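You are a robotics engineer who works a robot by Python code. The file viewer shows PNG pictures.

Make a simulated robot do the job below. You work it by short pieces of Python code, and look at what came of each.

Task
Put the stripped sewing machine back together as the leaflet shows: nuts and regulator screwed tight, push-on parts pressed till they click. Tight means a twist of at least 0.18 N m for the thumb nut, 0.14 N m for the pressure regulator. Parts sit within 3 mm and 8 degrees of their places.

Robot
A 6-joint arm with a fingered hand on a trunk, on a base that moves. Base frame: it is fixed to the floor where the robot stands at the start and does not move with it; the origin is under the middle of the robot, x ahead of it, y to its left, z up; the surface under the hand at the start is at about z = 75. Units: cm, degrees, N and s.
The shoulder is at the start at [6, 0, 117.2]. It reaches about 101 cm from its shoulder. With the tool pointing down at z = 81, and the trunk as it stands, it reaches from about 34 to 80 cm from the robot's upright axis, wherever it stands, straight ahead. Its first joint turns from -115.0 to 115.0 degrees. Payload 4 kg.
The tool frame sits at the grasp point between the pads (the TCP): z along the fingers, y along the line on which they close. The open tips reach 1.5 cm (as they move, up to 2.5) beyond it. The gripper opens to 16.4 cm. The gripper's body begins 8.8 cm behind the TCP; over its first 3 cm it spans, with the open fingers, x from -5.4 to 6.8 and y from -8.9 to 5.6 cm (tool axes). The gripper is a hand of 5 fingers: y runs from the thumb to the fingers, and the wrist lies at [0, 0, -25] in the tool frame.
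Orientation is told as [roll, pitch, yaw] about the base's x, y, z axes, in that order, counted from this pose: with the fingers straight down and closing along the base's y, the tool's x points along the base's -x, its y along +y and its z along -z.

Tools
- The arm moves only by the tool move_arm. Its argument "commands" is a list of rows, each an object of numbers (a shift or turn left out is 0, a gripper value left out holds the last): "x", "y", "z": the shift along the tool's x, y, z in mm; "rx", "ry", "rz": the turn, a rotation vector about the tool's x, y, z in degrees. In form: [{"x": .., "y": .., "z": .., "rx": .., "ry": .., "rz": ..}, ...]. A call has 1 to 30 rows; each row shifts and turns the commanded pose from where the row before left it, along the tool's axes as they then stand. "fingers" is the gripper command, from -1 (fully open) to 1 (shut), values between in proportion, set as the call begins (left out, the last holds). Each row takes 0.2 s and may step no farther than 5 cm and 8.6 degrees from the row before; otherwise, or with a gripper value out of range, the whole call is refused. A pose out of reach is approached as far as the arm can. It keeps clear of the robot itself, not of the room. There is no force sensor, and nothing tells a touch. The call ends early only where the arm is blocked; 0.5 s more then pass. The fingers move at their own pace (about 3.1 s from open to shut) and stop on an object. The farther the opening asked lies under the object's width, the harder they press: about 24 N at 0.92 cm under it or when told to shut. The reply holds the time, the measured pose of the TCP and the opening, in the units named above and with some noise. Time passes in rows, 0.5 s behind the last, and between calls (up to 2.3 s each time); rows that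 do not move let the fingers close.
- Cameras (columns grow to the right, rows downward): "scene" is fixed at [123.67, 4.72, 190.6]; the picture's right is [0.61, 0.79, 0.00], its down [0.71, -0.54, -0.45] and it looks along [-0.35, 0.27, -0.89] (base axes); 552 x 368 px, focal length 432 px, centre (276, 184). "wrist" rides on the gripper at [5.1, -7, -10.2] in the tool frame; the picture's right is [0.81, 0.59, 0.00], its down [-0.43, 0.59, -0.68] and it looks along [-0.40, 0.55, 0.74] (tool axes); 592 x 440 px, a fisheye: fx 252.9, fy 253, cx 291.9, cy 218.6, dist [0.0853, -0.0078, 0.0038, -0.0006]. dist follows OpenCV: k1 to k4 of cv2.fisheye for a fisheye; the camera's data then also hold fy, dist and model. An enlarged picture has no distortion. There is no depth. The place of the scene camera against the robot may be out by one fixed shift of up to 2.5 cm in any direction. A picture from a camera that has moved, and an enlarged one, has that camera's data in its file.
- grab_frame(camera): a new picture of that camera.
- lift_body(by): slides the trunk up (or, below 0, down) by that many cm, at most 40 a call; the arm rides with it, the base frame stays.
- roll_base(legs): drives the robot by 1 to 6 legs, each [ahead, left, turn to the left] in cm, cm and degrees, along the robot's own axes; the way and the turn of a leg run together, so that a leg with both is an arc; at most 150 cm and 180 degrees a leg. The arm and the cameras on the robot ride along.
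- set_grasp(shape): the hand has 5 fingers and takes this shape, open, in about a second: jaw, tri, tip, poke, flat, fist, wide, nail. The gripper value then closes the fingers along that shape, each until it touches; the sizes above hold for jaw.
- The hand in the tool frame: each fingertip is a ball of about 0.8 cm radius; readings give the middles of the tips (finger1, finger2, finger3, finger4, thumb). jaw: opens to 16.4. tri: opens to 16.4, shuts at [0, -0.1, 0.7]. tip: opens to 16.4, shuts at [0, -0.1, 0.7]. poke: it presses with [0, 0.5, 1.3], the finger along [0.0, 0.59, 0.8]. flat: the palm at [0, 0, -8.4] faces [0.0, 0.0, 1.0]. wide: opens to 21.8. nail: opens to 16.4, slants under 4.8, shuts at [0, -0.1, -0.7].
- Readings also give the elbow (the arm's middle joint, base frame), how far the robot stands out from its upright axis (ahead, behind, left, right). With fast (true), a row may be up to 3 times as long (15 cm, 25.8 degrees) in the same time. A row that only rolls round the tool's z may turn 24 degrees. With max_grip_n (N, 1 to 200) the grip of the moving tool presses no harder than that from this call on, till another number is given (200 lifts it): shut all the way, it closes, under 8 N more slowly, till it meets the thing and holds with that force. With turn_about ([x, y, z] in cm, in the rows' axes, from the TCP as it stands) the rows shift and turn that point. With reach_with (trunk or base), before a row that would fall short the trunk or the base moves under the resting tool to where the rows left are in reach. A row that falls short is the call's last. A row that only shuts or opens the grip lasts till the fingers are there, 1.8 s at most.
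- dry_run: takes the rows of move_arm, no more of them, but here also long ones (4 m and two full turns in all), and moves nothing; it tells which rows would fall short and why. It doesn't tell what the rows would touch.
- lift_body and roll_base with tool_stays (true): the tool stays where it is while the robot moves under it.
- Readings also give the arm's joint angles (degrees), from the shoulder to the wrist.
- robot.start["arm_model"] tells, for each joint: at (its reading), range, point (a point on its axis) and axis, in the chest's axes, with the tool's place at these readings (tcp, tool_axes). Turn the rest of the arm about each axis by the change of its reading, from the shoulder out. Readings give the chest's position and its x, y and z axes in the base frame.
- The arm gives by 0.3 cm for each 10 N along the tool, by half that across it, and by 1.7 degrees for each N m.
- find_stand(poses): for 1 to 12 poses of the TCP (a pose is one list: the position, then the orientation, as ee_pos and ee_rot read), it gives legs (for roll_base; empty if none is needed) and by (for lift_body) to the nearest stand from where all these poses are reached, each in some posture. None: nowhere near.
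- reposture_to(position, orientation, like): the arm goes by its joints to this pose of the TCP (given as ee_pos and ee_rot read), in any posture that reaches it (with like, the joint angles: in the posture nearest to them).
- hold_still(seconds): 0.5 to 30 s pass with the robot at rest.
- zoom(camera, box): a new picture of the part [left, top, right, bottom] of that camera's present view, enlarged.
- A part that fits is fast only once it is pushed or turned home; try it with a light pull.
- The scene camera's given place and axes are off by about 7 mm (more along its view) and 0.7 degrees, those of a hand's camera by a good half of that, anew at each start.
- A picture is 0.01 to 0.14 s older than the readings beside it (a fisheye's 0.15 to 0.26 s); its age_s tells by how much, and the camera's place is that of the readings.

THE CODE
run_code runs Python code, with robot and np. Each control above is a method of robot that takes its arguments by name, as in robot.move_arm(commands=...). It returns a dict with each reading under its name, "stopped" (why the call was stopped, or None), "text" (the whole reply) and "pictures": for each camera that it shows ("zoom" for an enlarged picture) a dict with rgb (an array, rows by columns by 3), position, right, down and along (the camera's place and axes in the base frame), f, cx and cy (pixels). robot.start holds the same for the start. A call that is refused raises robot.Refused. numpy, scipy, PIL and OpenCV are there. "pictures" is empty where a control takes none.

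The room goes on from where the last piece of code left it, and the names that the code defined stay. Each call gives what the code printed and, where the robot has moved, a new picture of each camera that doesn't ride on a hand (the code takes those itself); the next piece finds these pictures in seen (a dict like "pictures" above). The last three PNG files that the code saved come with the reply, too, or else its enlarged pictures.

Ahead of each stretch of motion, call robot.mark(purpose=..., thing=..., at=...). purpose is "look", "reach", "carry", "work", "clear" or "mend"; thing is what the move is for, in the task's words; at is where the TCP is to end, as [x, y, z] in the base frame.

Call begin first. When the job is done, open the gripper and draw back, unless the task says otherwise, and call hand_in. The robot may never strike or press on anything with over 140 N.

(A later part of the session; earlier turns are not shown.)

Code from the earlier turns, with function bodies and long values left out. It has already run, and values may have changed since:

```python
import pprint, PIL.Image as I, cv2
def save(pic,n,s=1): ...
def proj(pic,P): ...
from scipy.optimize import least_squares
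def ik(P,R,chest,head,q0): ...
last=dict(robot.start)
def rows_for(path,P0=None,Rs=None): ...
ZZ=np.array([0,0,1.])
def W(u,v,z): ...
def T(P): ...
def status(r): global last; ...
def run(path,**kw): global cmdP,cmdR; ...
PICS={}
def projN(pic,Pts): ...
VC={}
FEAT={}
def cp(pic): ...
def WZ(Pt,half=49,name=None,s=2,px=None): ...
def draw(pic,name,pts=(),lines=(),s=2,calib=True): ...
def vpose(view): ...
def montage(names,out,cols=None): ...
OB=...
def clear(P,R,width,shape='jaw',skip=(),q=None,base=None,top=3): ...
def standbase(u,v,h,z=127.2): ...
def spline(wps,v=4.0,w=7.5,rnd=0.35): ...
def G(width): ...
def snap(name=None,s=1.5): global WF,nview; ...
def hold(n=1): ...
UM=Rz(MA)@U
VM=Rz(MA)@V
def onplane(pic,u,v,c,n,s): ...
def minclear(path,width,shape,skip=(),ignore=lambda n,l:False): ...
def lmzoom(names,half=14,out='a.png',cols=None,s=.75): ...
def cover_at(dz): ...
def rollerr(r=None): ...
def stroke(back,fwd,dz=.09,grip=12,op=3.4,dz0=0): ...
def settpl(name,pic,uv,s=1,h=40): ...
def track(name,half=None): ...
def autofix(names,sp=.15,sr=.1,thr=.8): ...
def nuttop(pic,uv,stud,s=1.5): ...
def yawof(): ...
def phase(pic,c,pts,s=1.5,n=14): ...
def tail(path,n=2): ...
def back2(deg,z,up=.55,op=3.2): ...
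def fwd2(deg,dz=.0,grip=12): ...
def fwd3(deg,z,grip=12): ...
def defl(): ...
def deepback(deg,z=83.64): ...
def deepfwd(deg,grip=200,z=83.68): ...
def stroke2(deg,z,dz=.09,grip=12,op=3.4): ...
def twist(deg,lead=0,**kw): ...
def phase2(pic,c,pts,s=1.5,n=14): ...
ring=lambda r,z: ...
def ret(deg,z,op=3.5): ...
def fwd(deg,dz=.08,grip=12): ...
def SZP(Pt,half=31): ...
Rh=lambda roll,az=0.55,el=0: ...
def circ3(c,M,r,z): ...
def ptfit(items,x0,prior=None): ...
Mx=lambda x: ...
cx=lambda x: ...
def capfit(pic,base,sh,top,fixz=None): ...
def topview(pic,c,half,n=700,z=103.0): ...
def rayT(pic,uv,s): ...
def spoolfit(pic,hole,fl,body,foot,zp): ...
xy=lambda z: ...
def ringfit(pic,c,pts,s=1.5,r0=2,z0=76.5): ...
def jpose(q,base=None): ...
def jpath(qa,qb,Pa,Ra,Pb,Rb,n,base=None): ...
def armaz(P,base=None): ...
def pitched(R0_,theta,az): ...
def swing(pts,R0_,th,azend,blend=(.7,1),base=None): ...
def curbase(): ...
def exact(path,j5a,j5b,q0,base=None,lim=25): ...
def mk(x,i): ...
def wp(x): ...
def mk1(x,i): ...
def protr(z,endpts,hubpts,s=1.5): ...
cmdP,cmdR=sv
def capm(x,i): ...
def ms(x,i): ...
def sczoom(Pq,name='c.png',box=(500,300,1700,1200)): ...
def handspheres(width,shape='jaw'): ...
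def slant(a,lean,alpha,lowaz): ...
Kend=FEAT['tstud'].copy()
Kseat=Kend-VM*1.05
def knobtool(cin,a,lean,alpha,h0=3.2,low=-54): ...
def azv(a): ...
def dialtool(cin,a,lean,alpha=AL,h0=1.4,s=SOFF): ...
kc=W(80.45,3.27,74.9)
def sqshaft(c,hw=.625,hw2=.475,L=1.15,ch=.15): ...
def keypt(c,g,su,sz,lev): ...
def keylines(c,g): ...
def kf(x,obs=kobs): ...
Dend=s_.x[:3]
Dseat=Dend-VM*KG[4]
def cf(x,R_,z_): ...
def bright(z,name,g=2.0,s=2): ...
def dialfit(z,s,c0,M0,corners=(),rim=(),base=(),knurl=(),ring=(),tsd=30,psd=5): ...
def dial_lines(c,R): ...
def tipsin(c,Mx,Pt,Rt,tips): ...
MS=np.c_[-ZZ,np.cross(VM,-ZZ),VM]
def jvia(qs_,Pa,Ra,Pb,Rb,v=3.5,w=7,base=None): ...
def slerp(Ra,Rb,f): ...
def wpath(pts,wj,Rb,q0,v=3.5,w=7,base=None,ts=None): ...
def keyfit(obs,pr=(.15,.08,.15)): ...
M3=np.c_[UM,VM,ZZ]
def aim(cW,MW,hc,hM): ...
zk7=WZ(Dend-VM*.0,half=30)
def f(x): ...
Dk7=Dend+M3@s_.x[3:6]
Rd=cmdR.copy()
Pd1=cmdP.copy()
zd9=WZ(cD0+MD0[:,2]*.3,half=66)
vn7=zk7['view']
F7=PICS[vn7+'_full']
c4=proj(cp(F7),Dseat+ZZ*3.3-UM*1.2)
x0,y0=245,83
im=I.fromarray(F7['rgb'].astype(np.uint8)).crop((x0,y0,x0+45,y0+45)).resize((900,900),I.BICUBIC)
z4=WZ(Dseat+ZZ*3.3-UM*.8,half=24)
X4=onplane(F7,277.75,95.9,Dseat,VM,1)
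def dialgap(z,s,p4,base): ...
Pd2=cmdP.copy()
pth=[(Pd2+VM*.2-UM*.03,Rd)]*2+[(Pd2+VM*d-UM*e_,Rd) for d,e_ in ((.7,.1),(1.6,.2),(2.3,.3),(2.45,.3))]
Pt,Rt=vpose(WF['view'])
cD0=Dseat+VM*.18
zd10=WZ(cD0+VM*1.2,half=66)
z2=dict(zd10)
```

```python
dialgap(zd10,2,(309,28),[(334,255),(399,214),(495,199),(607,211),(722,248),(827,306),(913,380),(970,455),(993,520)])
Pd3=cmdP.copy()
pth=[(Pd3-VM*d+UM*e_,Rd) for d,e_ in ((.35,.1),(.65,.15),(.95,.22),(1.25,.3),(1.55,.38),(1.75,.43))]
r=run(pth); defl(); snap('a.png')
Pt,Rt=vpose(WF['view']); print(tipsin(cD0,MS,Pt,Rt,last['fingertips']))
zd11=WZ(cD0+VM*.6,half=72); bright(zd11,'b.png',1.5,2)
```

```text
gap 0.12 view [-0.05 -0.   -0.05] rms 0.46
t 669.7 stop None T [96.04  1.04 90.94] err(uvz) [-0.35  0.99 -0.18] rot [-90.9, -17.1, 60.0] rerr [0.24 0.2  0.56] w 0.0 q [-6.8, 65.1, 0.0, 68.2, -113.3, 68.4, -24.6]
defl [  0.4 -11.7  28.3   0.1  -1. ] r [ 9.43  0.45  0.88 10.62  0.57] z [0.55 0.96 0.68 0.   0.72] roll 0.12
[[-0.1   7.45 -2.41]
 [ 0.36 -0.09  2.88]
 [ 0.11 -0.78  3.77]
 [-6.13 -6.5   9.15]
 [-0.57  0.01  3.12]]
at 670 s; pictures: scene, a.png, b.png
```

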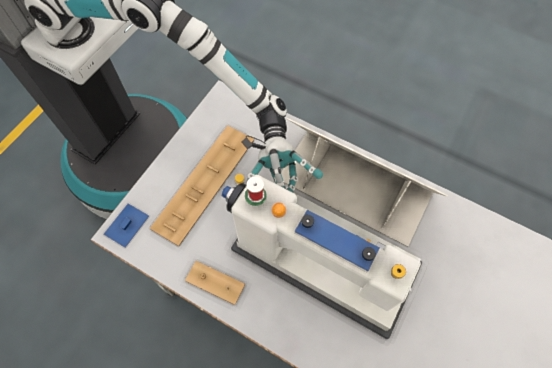

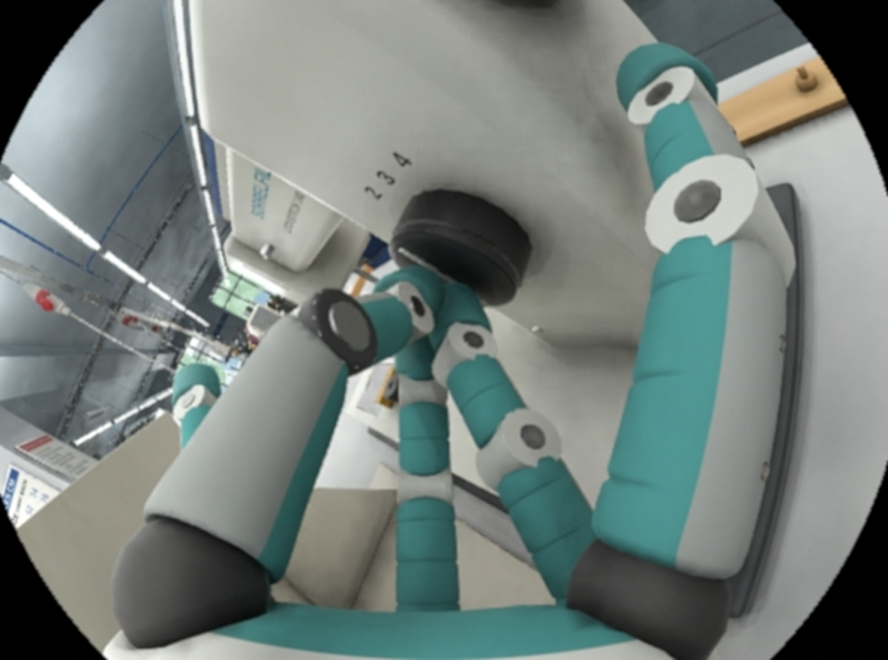

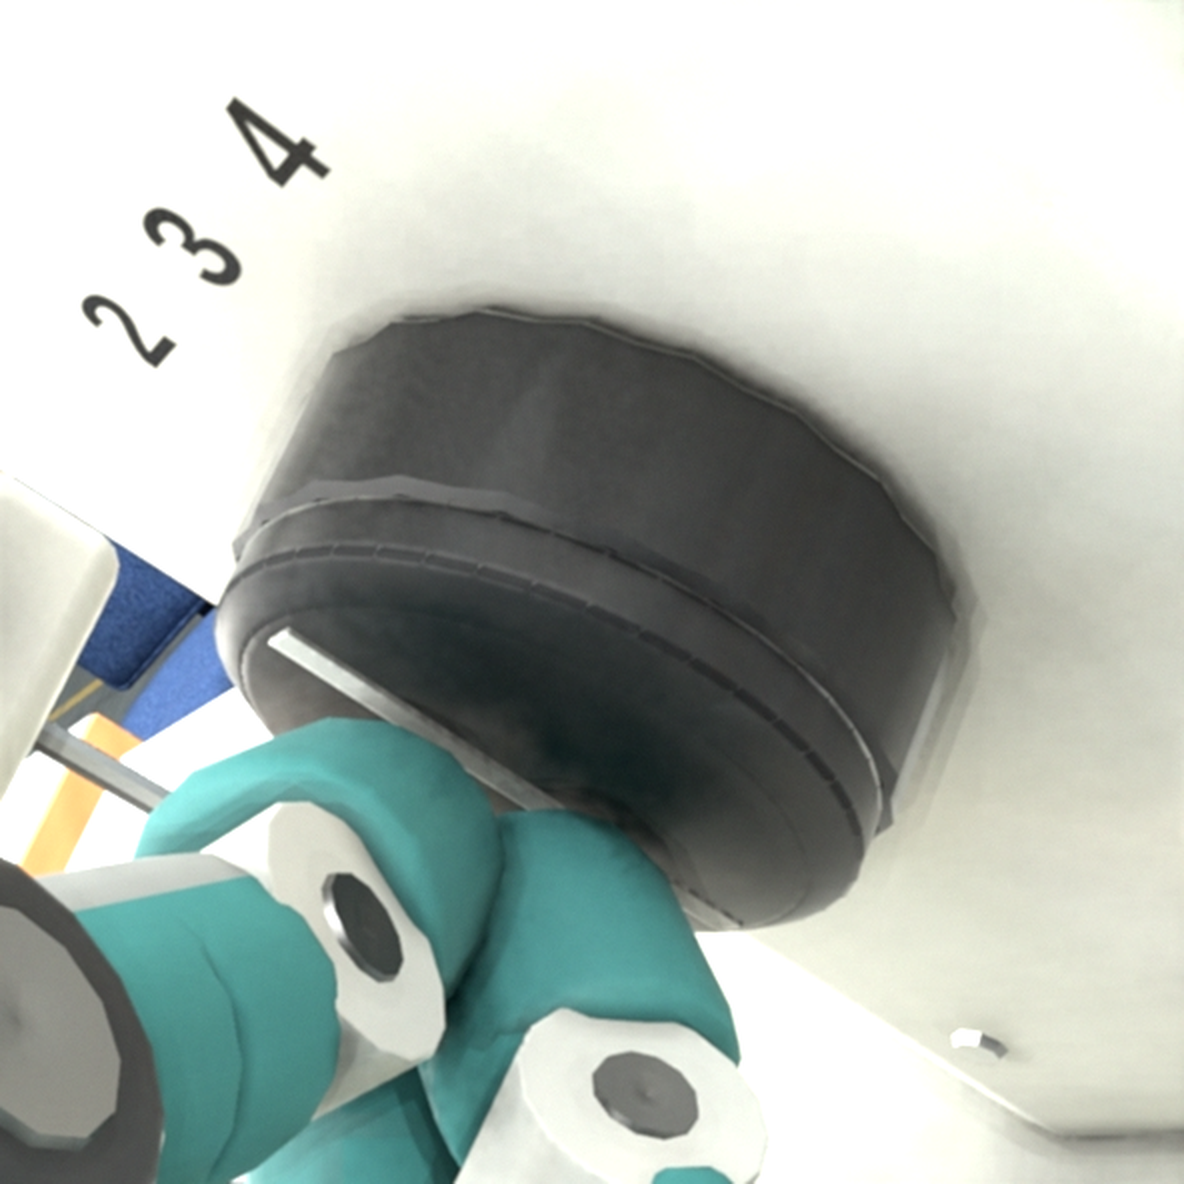

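```python
dialgap(zd11,2,(301,152),[(334,353),(393,322),(478,309),(582,321),(692,357),(795,412),(879,481),(935,553),(957,615)])
# same measure with a fixed reference for a fair comparison
def dgap2(z,s,p4,tips):
    p=cp(z); X=onplane(z,p4[0],p4[1],Dseat,VM,s); out=[]
    for uv in tips: out.append(M3.T@(onplane(z,uv[0],uv[1],Dseat,VM,s)-X))
    return np.round(np.mean(out,0),3)
print(dgap2(zd9,2,(218,147),[(327,343),(420,337),(542,352)]))
print(dgap2(zd10,2,(309,28),[(399,214),(495,199),(607,211)]))
print(dgap2(zd11,2,(301,152),[(393,322),(478,309),(582,321)]))
za=WZ(Dseat+ZZ*2.2-UM*1.6,half=30); bright(za,'a.png',1.3,2)
```

```text
gap 0.1 view [-0.03  0.02  0.08] rms 0.33
[ 0.47 -0.   -1.57]
[ 0.22 -0.   -1.49]
[ 0.22  0.   -1.47]
at 670 s; pictures: a.png
```

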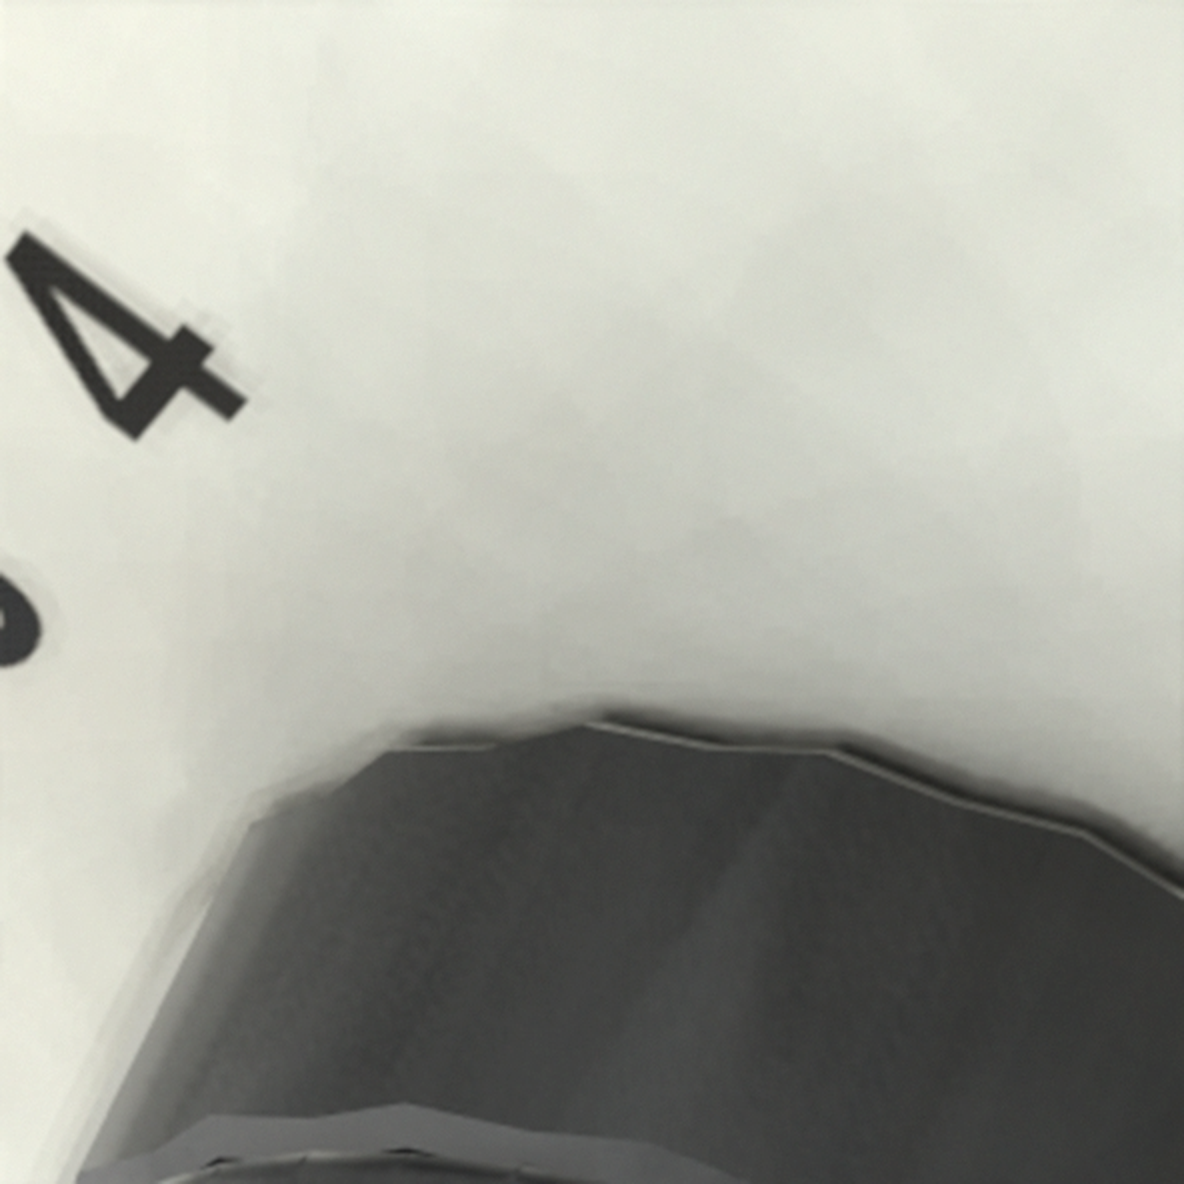

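```python
r=run([(Pd3-VM*d+UM*e_,Rd) for d,e_ in ((1.95,.48),(2.15,.53))]); defl(); snap()
zb_=WZ(Dseat+ZZ*2.2-UM*1.6,half=30); bright(zb_,'a.png',1.3,2)
```

```text
t 670.5 stop None T [96.03  0.99 90.9 ] err(uvz) [-0.46  1.34 -0.22] rot [-91.1, -16.9, 59.9] rerr [-0.03  0.13  0.4 ] w 0.0 q [-6.7, 65.3, 0.0, 67.9, -113.3, 68.5, -24.9]
defl [  0.4 -11.7  28.3   0.1   1.9] r [ 9.43  0.45  0.88 10.62  0.59] z [0.55 0.96 0.68 0.   0.76] roll -0.08
at 671 s; pictures: scene, a.png
```

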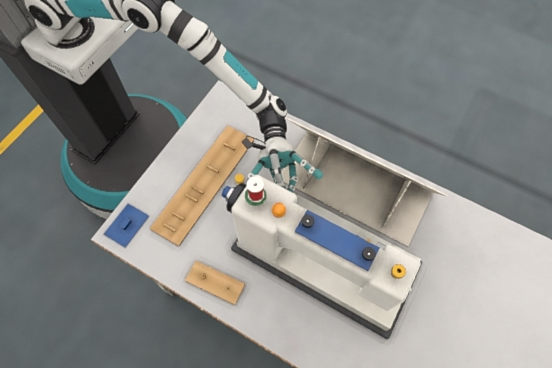

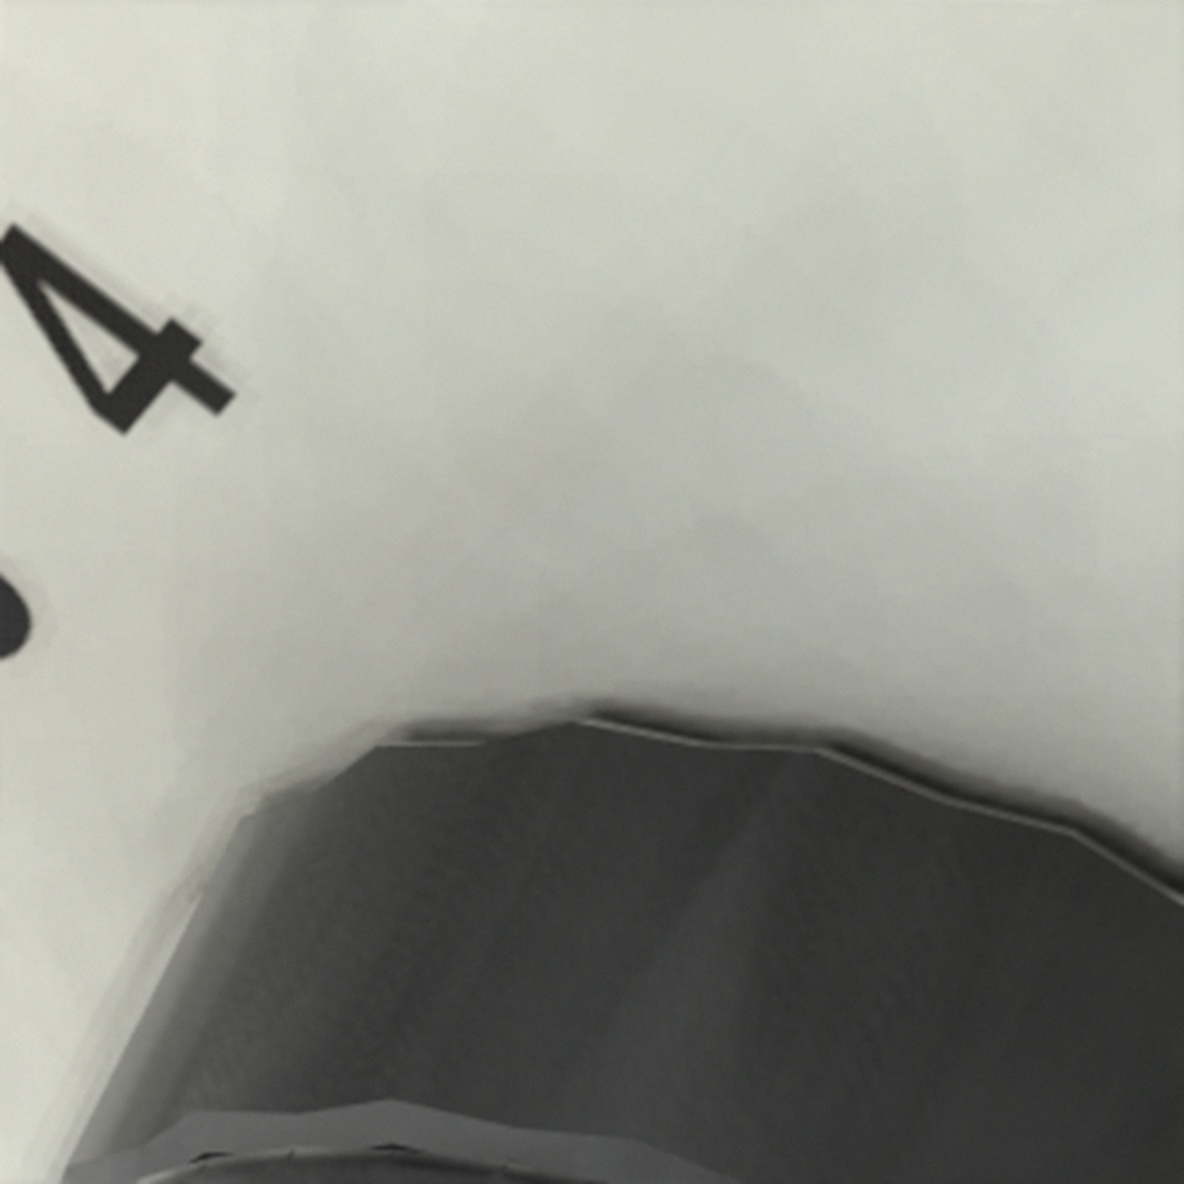

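```python
r=run([(Pd3-VM*d+UM*e_,Rd) for d,e_ in ((1.6,.4),(.9,.2),(.3,.1),(0,.05))])
Ppin=Pd1-VM*.22   # pinch pose: tips about 1.45 from the dial's inner face
Pd4=cmdP.copy()
pth=[(Pd4,Rd)]*4+[(Pd4+(Ppin-Pd4)*f,Rd) for f in (.15,.5,.85,1)]
r=run(pth,fingers=G(5.8))
snap(); Pt,Rt=vpose(WF['view']); print(tipsin(Dseat+VM*.08,MS,Pt,Rt,last['fingertips']))
```

```text
t 673.9 stop None T [95.91  1.97 91.14] err(uvz) [-0.07  0.17  0.02] rot [-91.3, -17.0, 59.6] rerr [-0.04 -0.08  0.04] w 0.0 q [-7.9, 65.4, 0.0, 67.8, -112.4, 69.7, -25.3]
t 676.8 stop None T [96.25  0.01 91.05] err(uvz) [ 0.03  0.33 -0.07] rot [-91.4, -16.9, 59.6] rerr [-0.17 -0.11  0.01] w 5.69 q [-6.1, 65.3, 0.0, 68.0, -113.9, 68.5, -24.6]
[[-0.24 10.28 -3.46]
 [ 3.39  0.68  1.46]
 [ 2.1  -2.59  3.98]
 [-6.95 -6.84  9.64]
 [-3.73  0.67  1.63]]
at 677 s; pictures: scene
```

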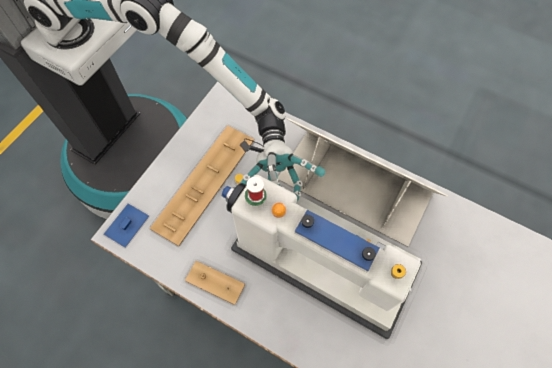

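```python
r=run([(cmdP-VM*.1,Rd)]+[(cmdP-VM*.1,Rd)]*6,fingers=G(4.3),max_grip_n=1.5); defl()
snap(); Pt,Rt=vpose(WF['view']); print(tipsin(Dseat+VM*.08,MS,Pt,Rt,last['fingertips']))
zb1=WZ(Dseat+ZZ*2.2-UM*1.6,half=30); bright(zb1,'t0.png',1.3,1.2)
Pd5=cmdP.copy()
r=run([(Pd5+VM*d,Rd) for d in (.15,.35,.55,.7)]); defl()
snap('a.png'); Pt,Rt=vpose(WF['view']); print(tipsin(Dseat+VM*.08,MS,Pt,Rt,last['fingertips']))
zb2=WZ(Dseat+ZZ*2.2-UM*1.6,half=30); bright(zb2,'t1.png',1.3,1.2); montage(['t0.png','t1.png'],'b.png',2)
```

```text
t 678.3 stop None T [96.2  -0.18 91.08] err(uvz) [-0.03  0.24 -0.04] rot [-91.4, -16.9, 59.6] rerr [-0.17 -0.11  0.01] w 4.78 q [-6.0, 65.3, 0.0, 68.1, -114.0, 68.5, -24.5]
defl [ 0.4  0.4  0.9 -0.6 -0.7] r [11.48  3.35  2.96 11.57  3.12] z [-0.64  0.72  0.63 -0.76  0.59] roll -0.09
[[-0.26  9.84 -3.74]
 [ 3.03  0.68  1.39]
 [ 1.61 -2.01  3.58]
 [-6.62 -6.78  9.16]
 [-3.14  0.68  1.73]]
t 679.6 stop None T [96.14  0.4  91.13] err(uvz) [-0.08  0.12  0.01] rot [-91.4, -16.9, 59.6] rerr [-0.17 -0.11  0.01] w 4.7 q [-6.5, 65.3, 0.0, 67.9, -113.5, 68.8, -24.8]
defl [-0.1 -0.2  0.9 -0.6  0.8] r [11.34  3.25  2.96 11.57  2.91] z [-0.64  0.78  0.63 -0.76  0.62] roll -0.09
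[[-0.42  9.74 -3.07]
 [ 2.84  0.65  1.93]
 [ 1.52 -2.    4.16]
 [-6.71 -6.76  9.74]
 [-3.    0.68  2.27]]
at 680 s; pictures: scene, a.png, b.png
```

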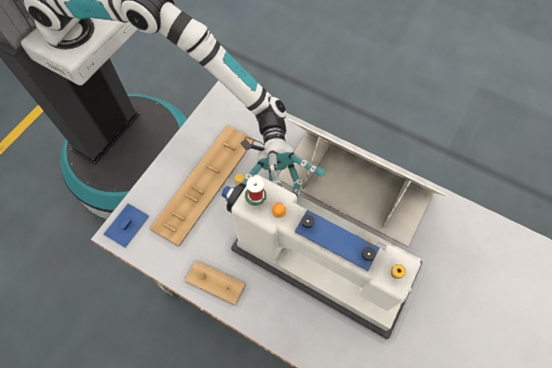

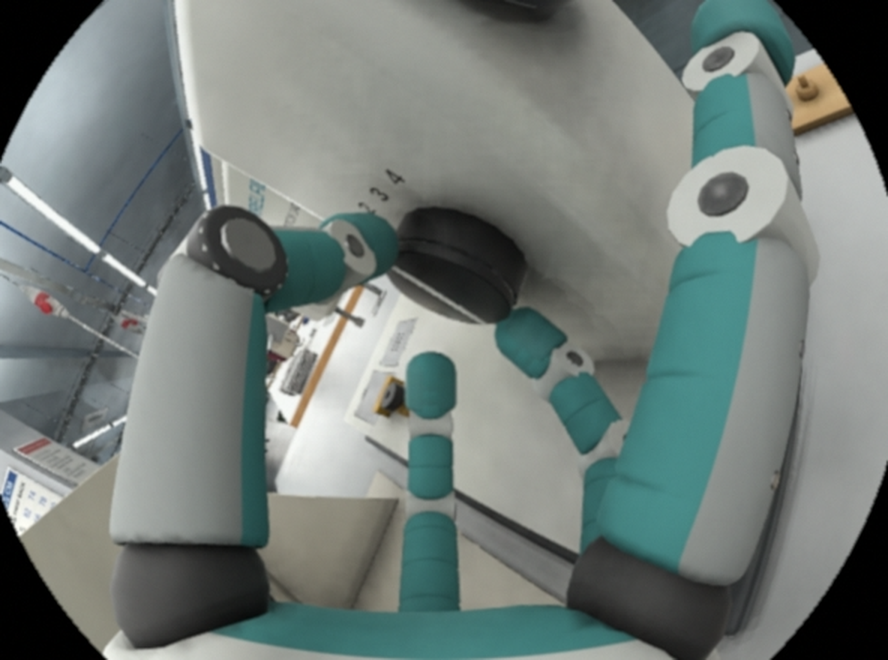

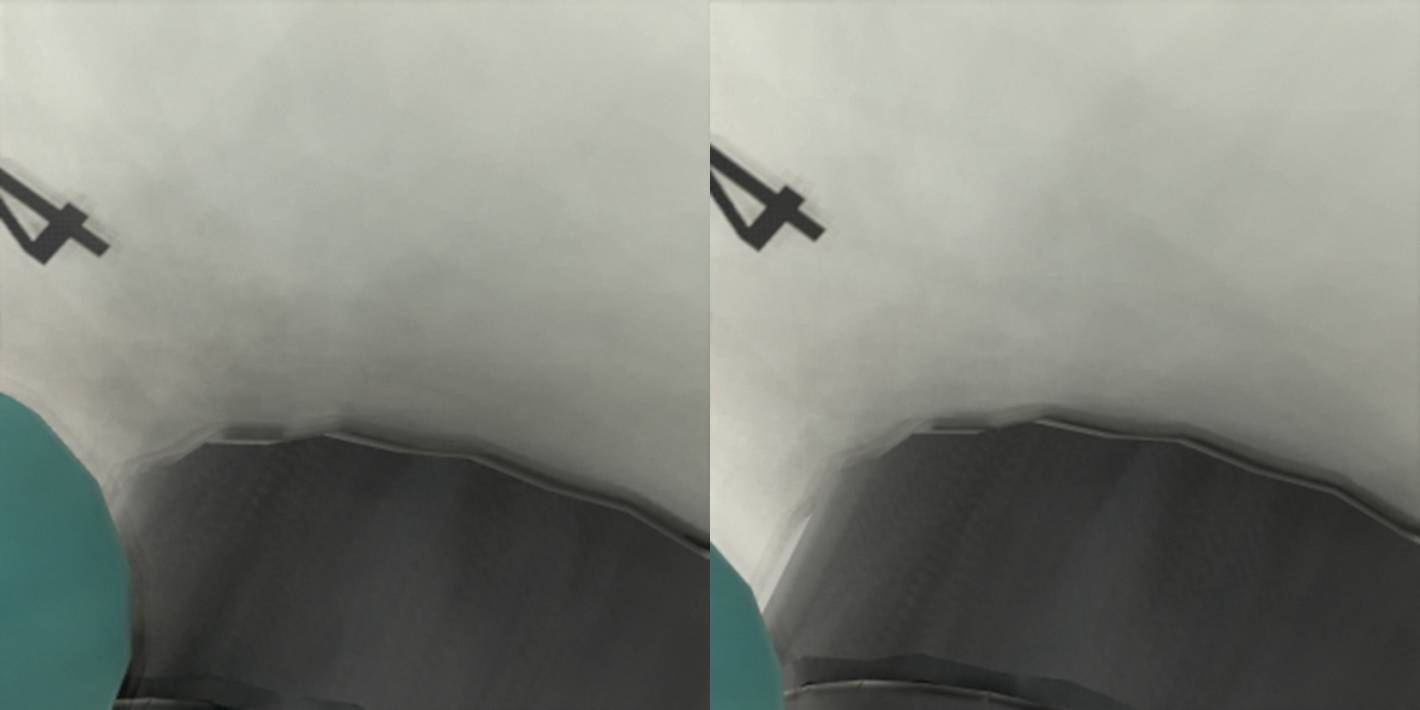

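```python
OB['dial']=('cyl',Dseat+VM*1.05,MS.copy(),1.0,2.5)
td,ta=PICS['ten_d'],PICS['ten_a']
PD=[[(302,225),(340,183),(420,168),(495,183),(532,222)],[(264,357),(290,312),(350,278),(430,266),(510,280),(570,310),(592,345)],[(270,420),(290,375),(350,340),(440,330),(520,340),(580,368),(602,402),(580,440),(305,468)],[(294,500),(320,455),(390,428),(470,421),(550,435),(597,470)],[(305,620),(350,672),(460,692),(570,665),(617,605)]]
PA=[[(1283,60),(1320,17),(1395,5),(1470,20),(1508,65)],[(1230,165),(1260,122),(1320,98),(1400,92),(1480,112),(1541,180)],[(1221,225),(1250,178),(1310,155),(1390,150),(1470,172),(1536,240)],[(1226,290),(1270,253),(1370,238),(1460,252),(1515,300)],[(1211,415),(1260,478),(1370,499),(1470,478),(1507,430)]]
PA=[[(a-888,b_) for a,b_ in l] for l in PA]
def km(x,i,j):
    c=np.array([x[0],x[1],74.9])+(np.array([x[11],x[12],x[13]]) if j else 0); return circ3(c,np.eye(3),x[2+i],0 if i==0 else x[6+i])
items=[(td,1.5,PD[i],(lambda x,i=i:km(x,i,0))) for i in range(5)]+[(ta,1.5,PA[i],(lambda x,i=i:km(x,i,1))) for i in range(5)]
xk=ptfit(items,[kc[0],kc[1],1.1,1.5,1.5,1.3,1.25,1.2,1.8,2.5,3.65,0,0,0],prior=lambda x:x[11:14]/.05)
print(T(np.array([xk[0],xk[1],74.9])),'R',xk[2:7],'z',xk[7:11],xk[11:])
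```

```text
rms px 2.09 sd [0.   0.01 0.01 0.   0.   0.01 0.   0.01 0.01 0.01 0.01 0.03 0.01 0.02]
[80.46  3.13 74.9 ] R [1.1  1.48 1.48 1.35 1.33] z [1.21 1.8  2.58 3.72] [0.04 0.16 0.06]
at 680 s; pictures: none, as the robot has not moved
```

```python
kc=W(80.47,3.2,74.9); OB['p_ten']=('cyl',kc+ZZ*1.9,np.eye(3),1.9,1.45)
KA=34
def iks(P,R,b,n=12,seed=0):
    out=[]; rs=np.random.RandomState(seed)
    for j5,j6,j7 in [(a,b_,c) for a in(-100,0,100) for b_ in(-45,45) for c in(-110,0,110)]:
        q,e=ik(P,R,b[0],b[1],np.array([0,35,0,100,j5,j6,j7],float))
        if e<.05 and not any(abs(q-o).max()<3 for o in out): out.append(q)
    return out
b=curbase(); print('now',last['joint angles'])
for low in (-54,18,90,162,234):
  for laz in (-53,-90,60):
    P_,R_=knobtool(kc,-ZZ,azv(laz),KA,3.3,low); print(low,laz,[np.round(q).astype(int).tolist() for q in iks(P_,R_,b)])
  for st in [(84,55,-90)]:
    P_,R_=knobtool(Kseat,-VM,-ZZ,KA,3.3,low); print('   place',st,[np.round(q).astype(int).tolist() for q in iks(P_,R_,standbase(*st,104.35))],clear(P_,R_,2.8,'jaw',skip=('tstud',),top=2))
```

```text
now [-6.5, 65.3, 0.0, 67.9, -113.5, 68.8, -24.8]
-54 -53 [[-2, 43, 0, 96, -57, 33, 66], [-2, 43, 0, 96, 123, -33, -114]]
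-54 -90 [[-4, 55, 0, 73, -40, 61, 81], [-4, 55, 0, 73, 140, -61, -99]]
-54 60 [[21, 50, 0, 83, -135, -51, 33], [21, 50, 0, 83, 45, 51, -147]]
   place (84, 55, -90) [[-51, 17, 0, 116, -85, 40, -98], [-51, 17, 0, 116, 95, -40, 82]] [(0.7, 'head', 'f5'), (1.7, 'arm', 'nail')]
18 -53 [[-2, 43, 0, 96, -57, 33, -6]]
18 -90 [[-4, 55, 0, 73, -40, 61, 9], [-4, 55, 0, 73, 140, -61, -171]]
18 60 [[21, 50, 0, 83, -135, -51, -39], [21, 50, 0, 83, 45, 51, 141]]
   place (84, 55, -90) [[-51, 17, 0, 116, -85, 40, -170], [-51, 17, 0, 116, 95, -40, 10]] [(0.7, 'head', 'f1'), (1.7, 'arm', 'nail')]
90 -53 [[-2, 43, 0, 96, -57, 33, -78], [-2, 43, 0, 96, 123, -33, 102]]
90 -90 [[-4, 55, 0, 73, -40, 61, -63], [-4, 55, 0, 74, 140, -61, 117]]
90 60 [[21, 50, 0, 83, -135, -51, -111], [21, 50, 0, 83, 45, 51, 69]]
   place (84, 55, -90) [[-51, 17, 0, 116, 95, -40, -62], [-51, 17, 0, 116, -85, 40, 118]] [(0.3, 'leaf', 'cam'), (0.7, 'head', 'f2')]
162 -53 [[-2, 43, 0, 96, -57, 33, -150], [-2, 43, 0, 96, 123, -33, 30]]
162 -90 [[-4, 55, 0, 73, -40, 61, -135], [-4, 55, 0, 73, 140, -61, 45]]
162 60 [[21, 50, 0, 83, 45, 51, -3]]
   place (84, 55, -90) [[-51, 17, 0, 116, 95, -40, -134], [-51, 17, 0, 116, -85, 40, 46]] [(0.2, 'leaf', 'cam'), (0.7, 'head', 'f3')]
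234 -53 [[-2, 43, 0, 96, -57, 33, 138], [-2, 43, 0, 96, 123, -33, -42]]
234 -90 [[-4, 55, 0, 73, -40, 61, 153], [-4, 55, 0, 73, 140, -61, -27]]
234 60 [[21, 50, 0, 83, -135, -51, 105], [21, 50, 0, 83, 45, 51, -75]]
   place (84, 55, -90) [[-51, 17, 0, 116, -85, 40, -26], [-51, 17, 0, 116, 95, -40, 154]] [(0.7, 'head', 'f4'), (1.7, 'arm', 'nail')]
at 680 s; pictures: none, as the robot has not moved
```

```python
Pd6=cmdP.copy(); b=curbase()
Pout=W(80,3.5,92.5)
p8=[(Pd6,Rd)]+tail(spline([(Pd6+VM*1.6-UM*.9,Rd),(Pd6+VM*3.6-UM*5.5,Rd),(Pout,Rd)],v=3.2))
for P_,R_ in p8: print(T(P_),clear(P_,R_,6,'tri',top=2))
print(clear(Pout,Rd,16.4,'jaw',top=3),clear(Pout,Rd,16.4,'tri',top=2))
d=robot.dry_run(commands=rows_for(p8))['text']; print(d[:40])
```

```text
[96.22  0.28 91.12] [(0.2, 'dial', 'tip2'), (1.0, 'pillar', 'nail')]
[95.47  1.53 91.12] [(0.8, 'dial', 'tip2'), (2.1, 'leaf', 'wrist')]
[92.92  2.88 91.12] [(2.6, 'leaf', 'palm'), (2.8, 'dial', 'nail')]
[90.13  3.67 91.23] [(2.9, 'leaf', 'palm'), (4.4, 'bed', 'f2')]
[87.23  3.72 91.56] [(2.8, 'leaf', 'f4'), (6.1, 'dial', 'nail')]
[84.34  3.63 91.94] [(2.8, 'leaf', 'f4'), (6.2, 'p_ten', 'f2')]
[81.45  3.54 92.31] [(3.1, 'leaf', 'tip4'), (6.9, 'p_ten', 'f2')]
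[80.17  3.51 92.48] [(3.6, 'leaf', 'tip4'), (7.4, 'p_ten', 'f2')]
[80.03  3.5  92.5 ] [(3.6, 'leaf', 'tip4'), (7.5, 'p_ten', 'f2')]
[80.   3.5 92.5] [(3.6, 'leaf', 'tip4'), (7.5, 'p_ten', 'f2')]
[(4.8, 'p_ten', 'f2'), (6.4, 'bed', 'nail'), (6.5, 'leaf', 'f4')] [(3.6, 'leaf', 'tip4'), (4.8, 'p_ten', 'f2')]
every row is in reach
fingertips at the
at 680 s; pictures: scene
```

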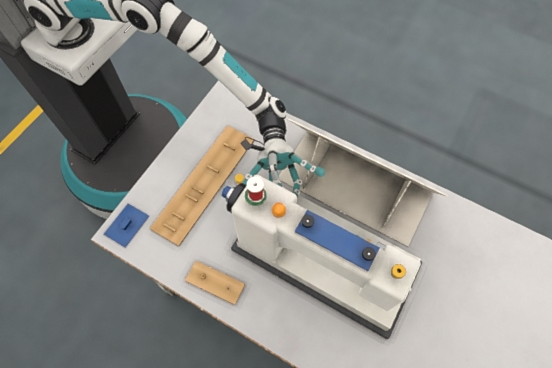

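```python
robot.mark(purpose='clear',thing='dial',at=[float(x) for x in Pout])
r=run(p8,fingers=G(6.5),max_grip_n=8)
r=robot.set_grasp(shape='jaw'); status(r)
snap('a.png')
zt1=WZ(Kend-VM*.4,half=12); PICS['tstud_c']=zt1
MK=np.c_[UM,-ZZ,np.cross(UM,-ZZ)]; print(T(MK[:,2]))
def studlines(c): return [circ3(c,MK,.33,0),circ3(c,MK,.45,-.15),circ3(c,MK,.45,-1.05)]
draw(zt1,'t0.png',lines=studlines(Kend),s=1.2)
zdf=WZ(Dseat+VM,half=40); save(zdf,'t1.png',1.2)
draw(PICS['tstud_a'],'t2.png',lines=studlines(Kend),s=1.2); draw(PICS['tstud_b'],'t3.png',lines=studlines(Kend),s=1.2)
montage(['t0.png','t1.png','t2.png','t3.png'],'b.png',2)
```

```text
t 682.3 stop None T [79.93  3.65 92.56] err(uvz) [-0.07  0.15  0.06] rot [-91.4, -16.9, 59.6] rerr [-0.17 -0.11  0.01] w 6.6 q [-12.2, 46.0, 0.0, 106.3, -113.5, 79.6, -8.1]
t 683.2 stop None T [79.92  3.67 92.55] err(uvz) [-0.08  0.17  0.05] rot [-91.4, -16.9, 59.6] rerr [-0.17 -0.11  0.01] w 15.64 q [-12.2, 46.0, 0.0, 106.3, -113.5, 79.7, -8.1]
[-0.01  1.    0.  ]
at 683 s; pictures: scene, a.png, b.png
```

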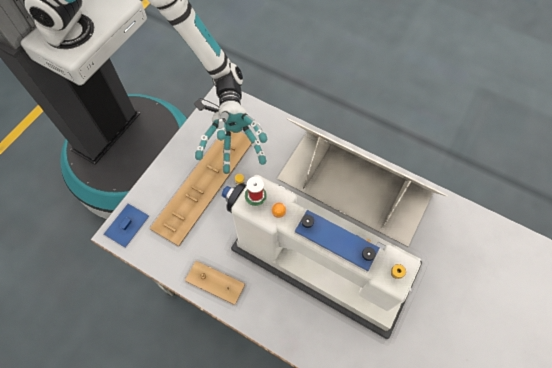

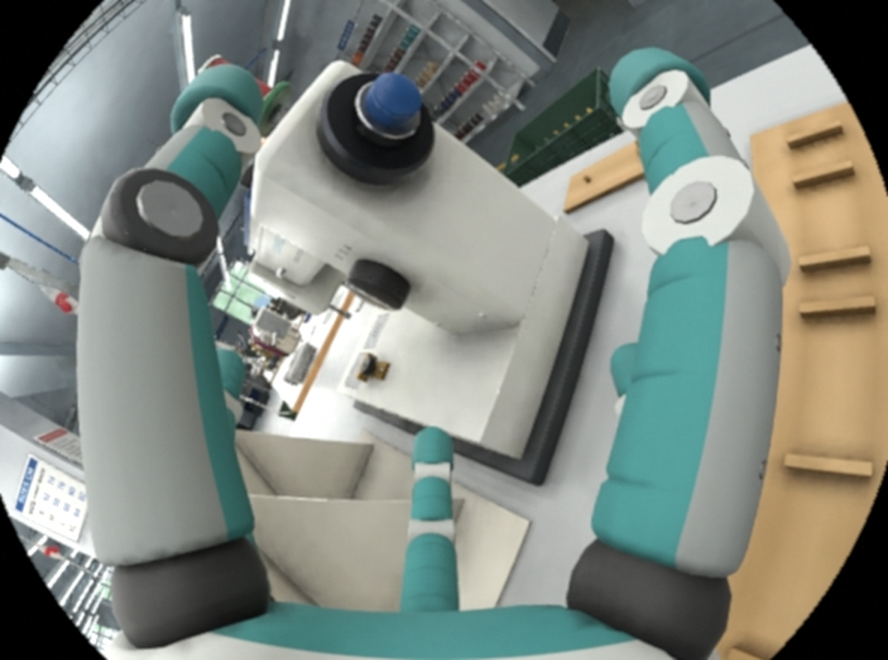

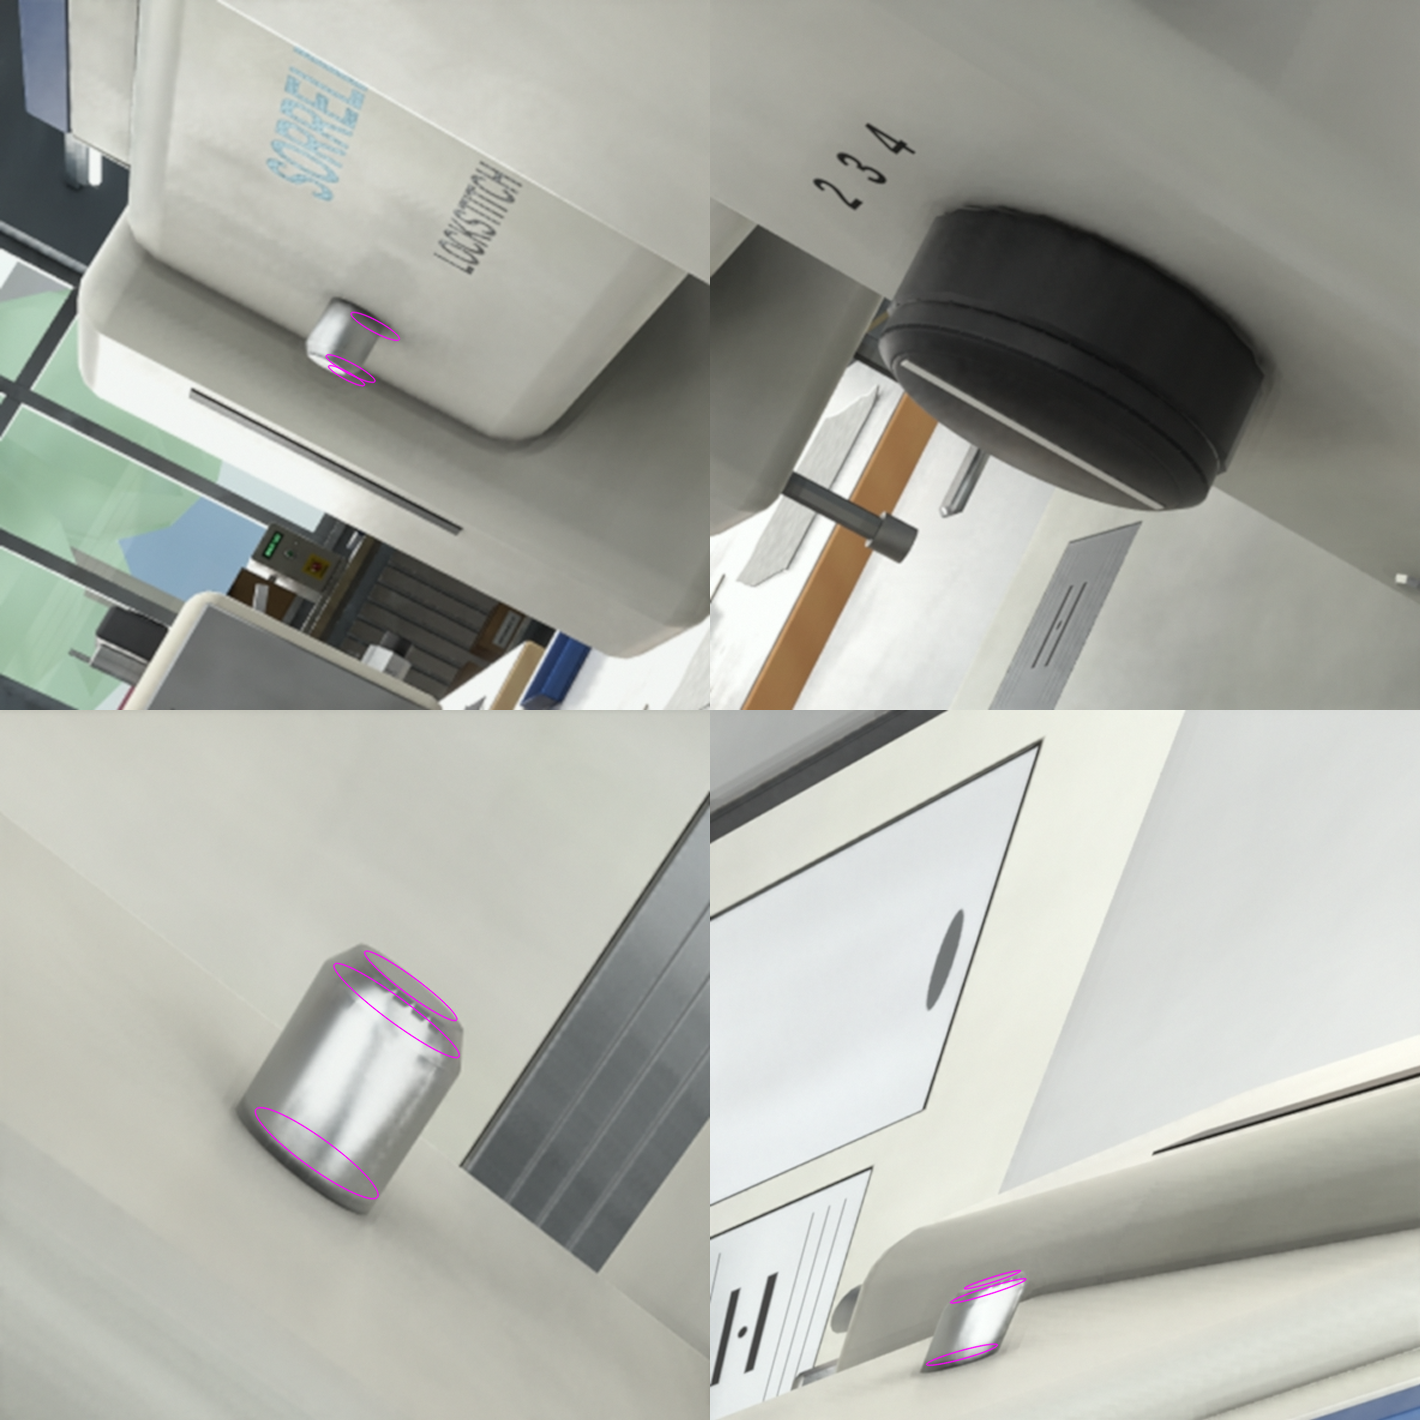

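```python
FEAT['n4']=X4.copy()
print({k:T(v).tolist() for k,v in FEAT.items() if 85<T(v)[0]<135})
draw(WF,'a.png',pts=[k for k,v in FEAT.items() if 85<T(v)[0]<135],s=2.6)
```

```text
{'boss': [100.3132219294883, -8.626539960945633, 103.5847221375055], 'stA': [107.25178682318739, -8.582863191091027, 106.03532159764785], 'stB': [121.21029590207331, -8.47254402166806, 106.04878891006496], 'stR': [127.93336527645953, -8.415483885426204, 104.43368662754128], 'tr1': [105.9160756510663, -5.9363400518047085, 104.10541543550146], 'tr2': [122.52917318686416, -5.774704667831609, 104.23775802390294], 'tr4': [105.94652642982682, -11.520479579397065, 104.16910438367353], 'd2': [97.77242183899698, -2.744045468956779, 94.66404951678997], 'd3': [96.41926028455272, -2.763860159627311, 94.67244321318802], 'd4': [95.01168890751708, -2.7401029582464473, 94.68006468482581], 'felt': [87.08433351267657, -25.389376995973365, 77.22536656655576], 'spst': [94.50010803040217, -8.649289436666585, 103.84033060457965], 'gpin': [114.87435945583782, 1.81292349495628, 81.66236509363193], 'gst': [117.64232779355112, 1.813236230665243, 82.83574541196138], 'wl1': [122.94130100194197, 5.114294667244375, 81.17473220223962], 'wl1i': [123.51749814251897, 4.5789087419578784, 80.73266736858501], 'wl2': [123.0094737809752, -0.9811665050326946, 81.16542027784423], 'nd1': [124.57800598172557, -2.2089836423053377, 80.78025936020703], 'nr1': [124.11200332096996, -1.7463201299102764, 81.16107175440851], 'wl2i': [123.56506682515678, -0.42834873621791913, 80.73351627004753], 'nd2': [124.63863058424894, -7.373438005902264, 80.77833113897367], 'nd3': [129.81381483520485, -7.317316014742152, 80.80081731344336], 'nr2': [124.18266101126353, -7.852933000370696, 81.14266407105264], 'nr3': [130.26644087427132, -7.799859615154209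, 81.14718839190253], 'wl3': [131.28200767176264, -0.8871295807992232, 81.18925672432472], 'wl4': [131.22600921553322, 5.1914399131870645, 81.13958264090444], 'nd4': [129.73686602644773, -2.132973980436993, 80.81727400729542], 'nr4': [130.19947105557858, -1.6792970258437914, 81.17369326644965], 'hA1': [111.40424210666951, -9.791625789284852, 103.53444372831848], 'hA2': [111.38319881137512, -7.297511264606348, 103.51473929814478], 'hB3': [115.45449408694718, -9.774020321207418, 103.57185654631276], 'hB3i': [115.46704187421369, -9.489955452827838, 103.51385628094309], 'hA1i': [111.69170428649224, -9.523801064446355, 103.53853678918867], 'hA2i': [111.69769351680605, -7.547999849504108, 103.47107844682625], 'hA3': [113.05893864803456, -9.744687703339107, 103.46926785784045], 'hA3i': [112.99780149874114, -9.543846309004511, 103.62945258108729], 'trA1': [105.89692266527211, -11.29391535727304, 104.15], 'CA': [105.74379058471658, -5.919629195983743, 104.93928182800384], 'CB': [105.80173342146055, -11.432886379505357, 104.89858723052336], 'CC': [122.68511608057788, -11.272458196927026, 104.96683393828732], 'CD': [122.67867874380728, -5.736213895766837, 104.93440843198437], 'pinC': [94.52741854549977, -24.67983774302554, 77.14604555284815], 'pinT': [94.53379231042709, -24.689914715965806, 83.86208959645933], 'feltP': [87.07268166794806, -25.364121545950802, 77.64384895900311], 'tstud': [120.00988124530971, -3.6040110488024104, 98.10472584187437], 'dsT1': [96.02610653710798, -1.872785050857963, 91.17019044320315], 'dsT2': [96.98026531091037, -1.8528021217670008, 91.21317541770524], 'pinTop': [94.53670499374208, -8.7297632075663, 111.11962225004339], 'shE': [85.99294936628573, -8.828676082451041, 97.62351134551112], 'colT': [94.50161334579614, -8.641835354453466, 104.45], 'feltT':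 [94.50161334579614, -8.641835354453466, 104.82], 'n4': [95.0908545068538, -2.9842934846071594, 94.39639224134666]}
at 683 s; pictures: a.png
```

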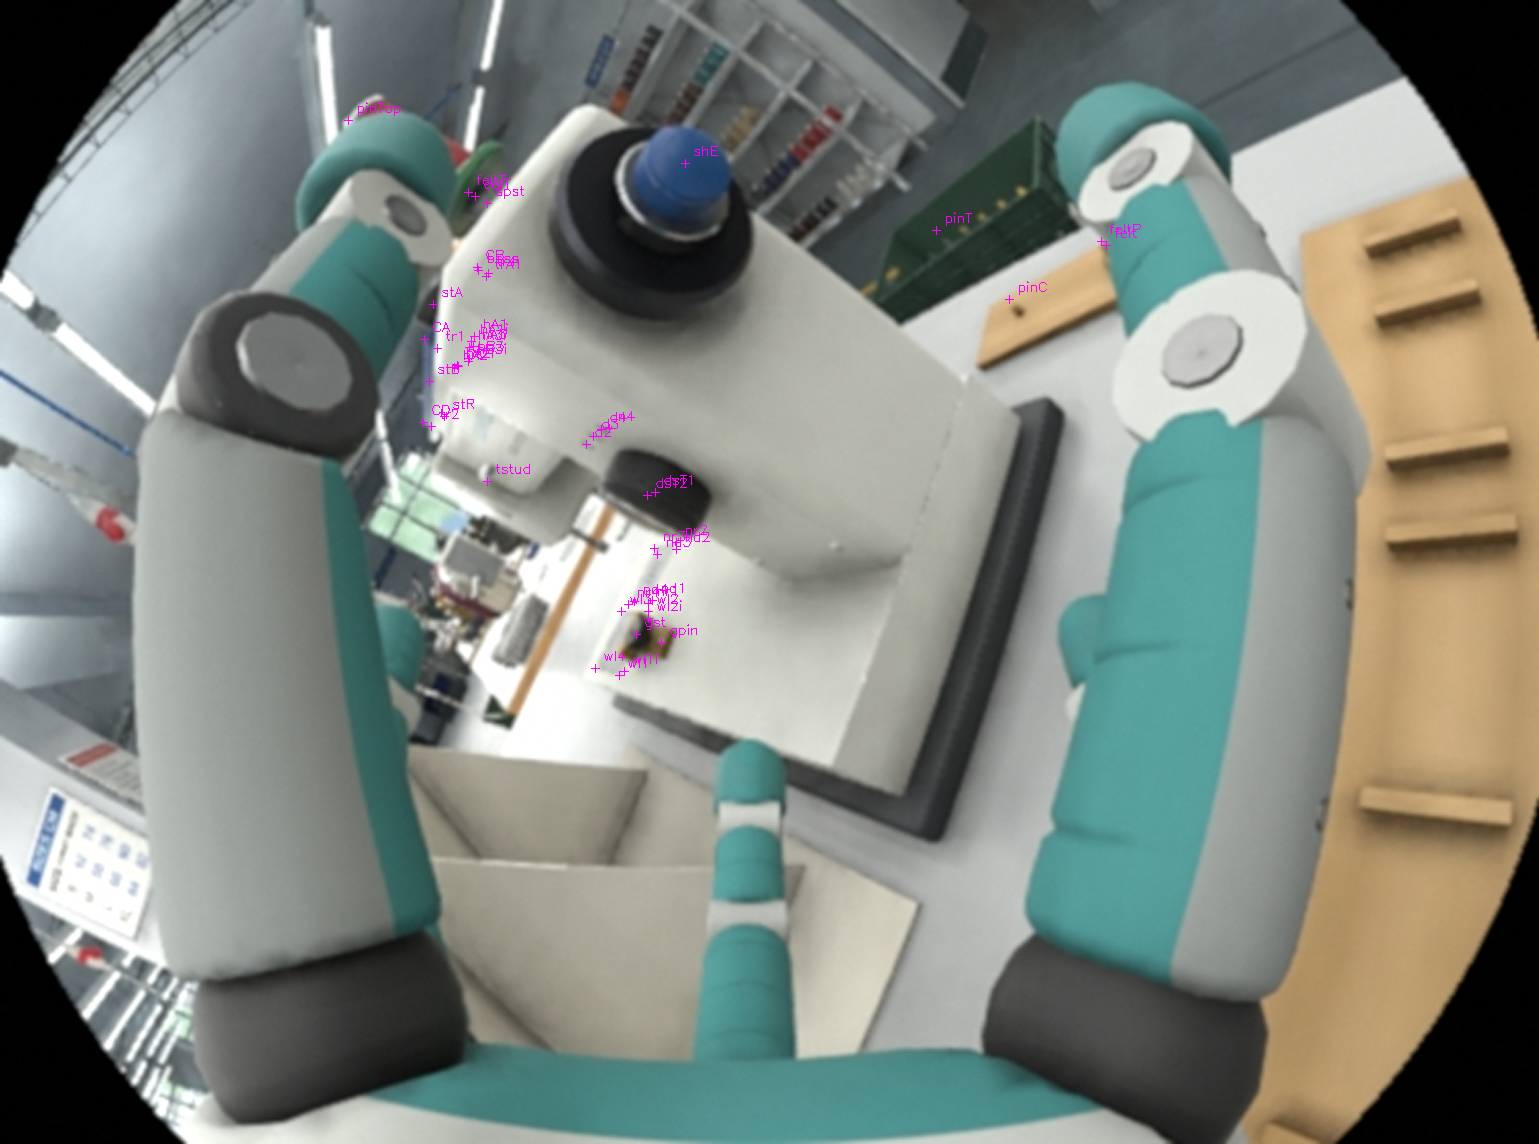

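```python
zs_=lmzoom(['CD','n4','wl4','gpin'],half=12,out='a.png',cols=2,s=1.2)
```

```text
at 683 s; pictures: a.png
```

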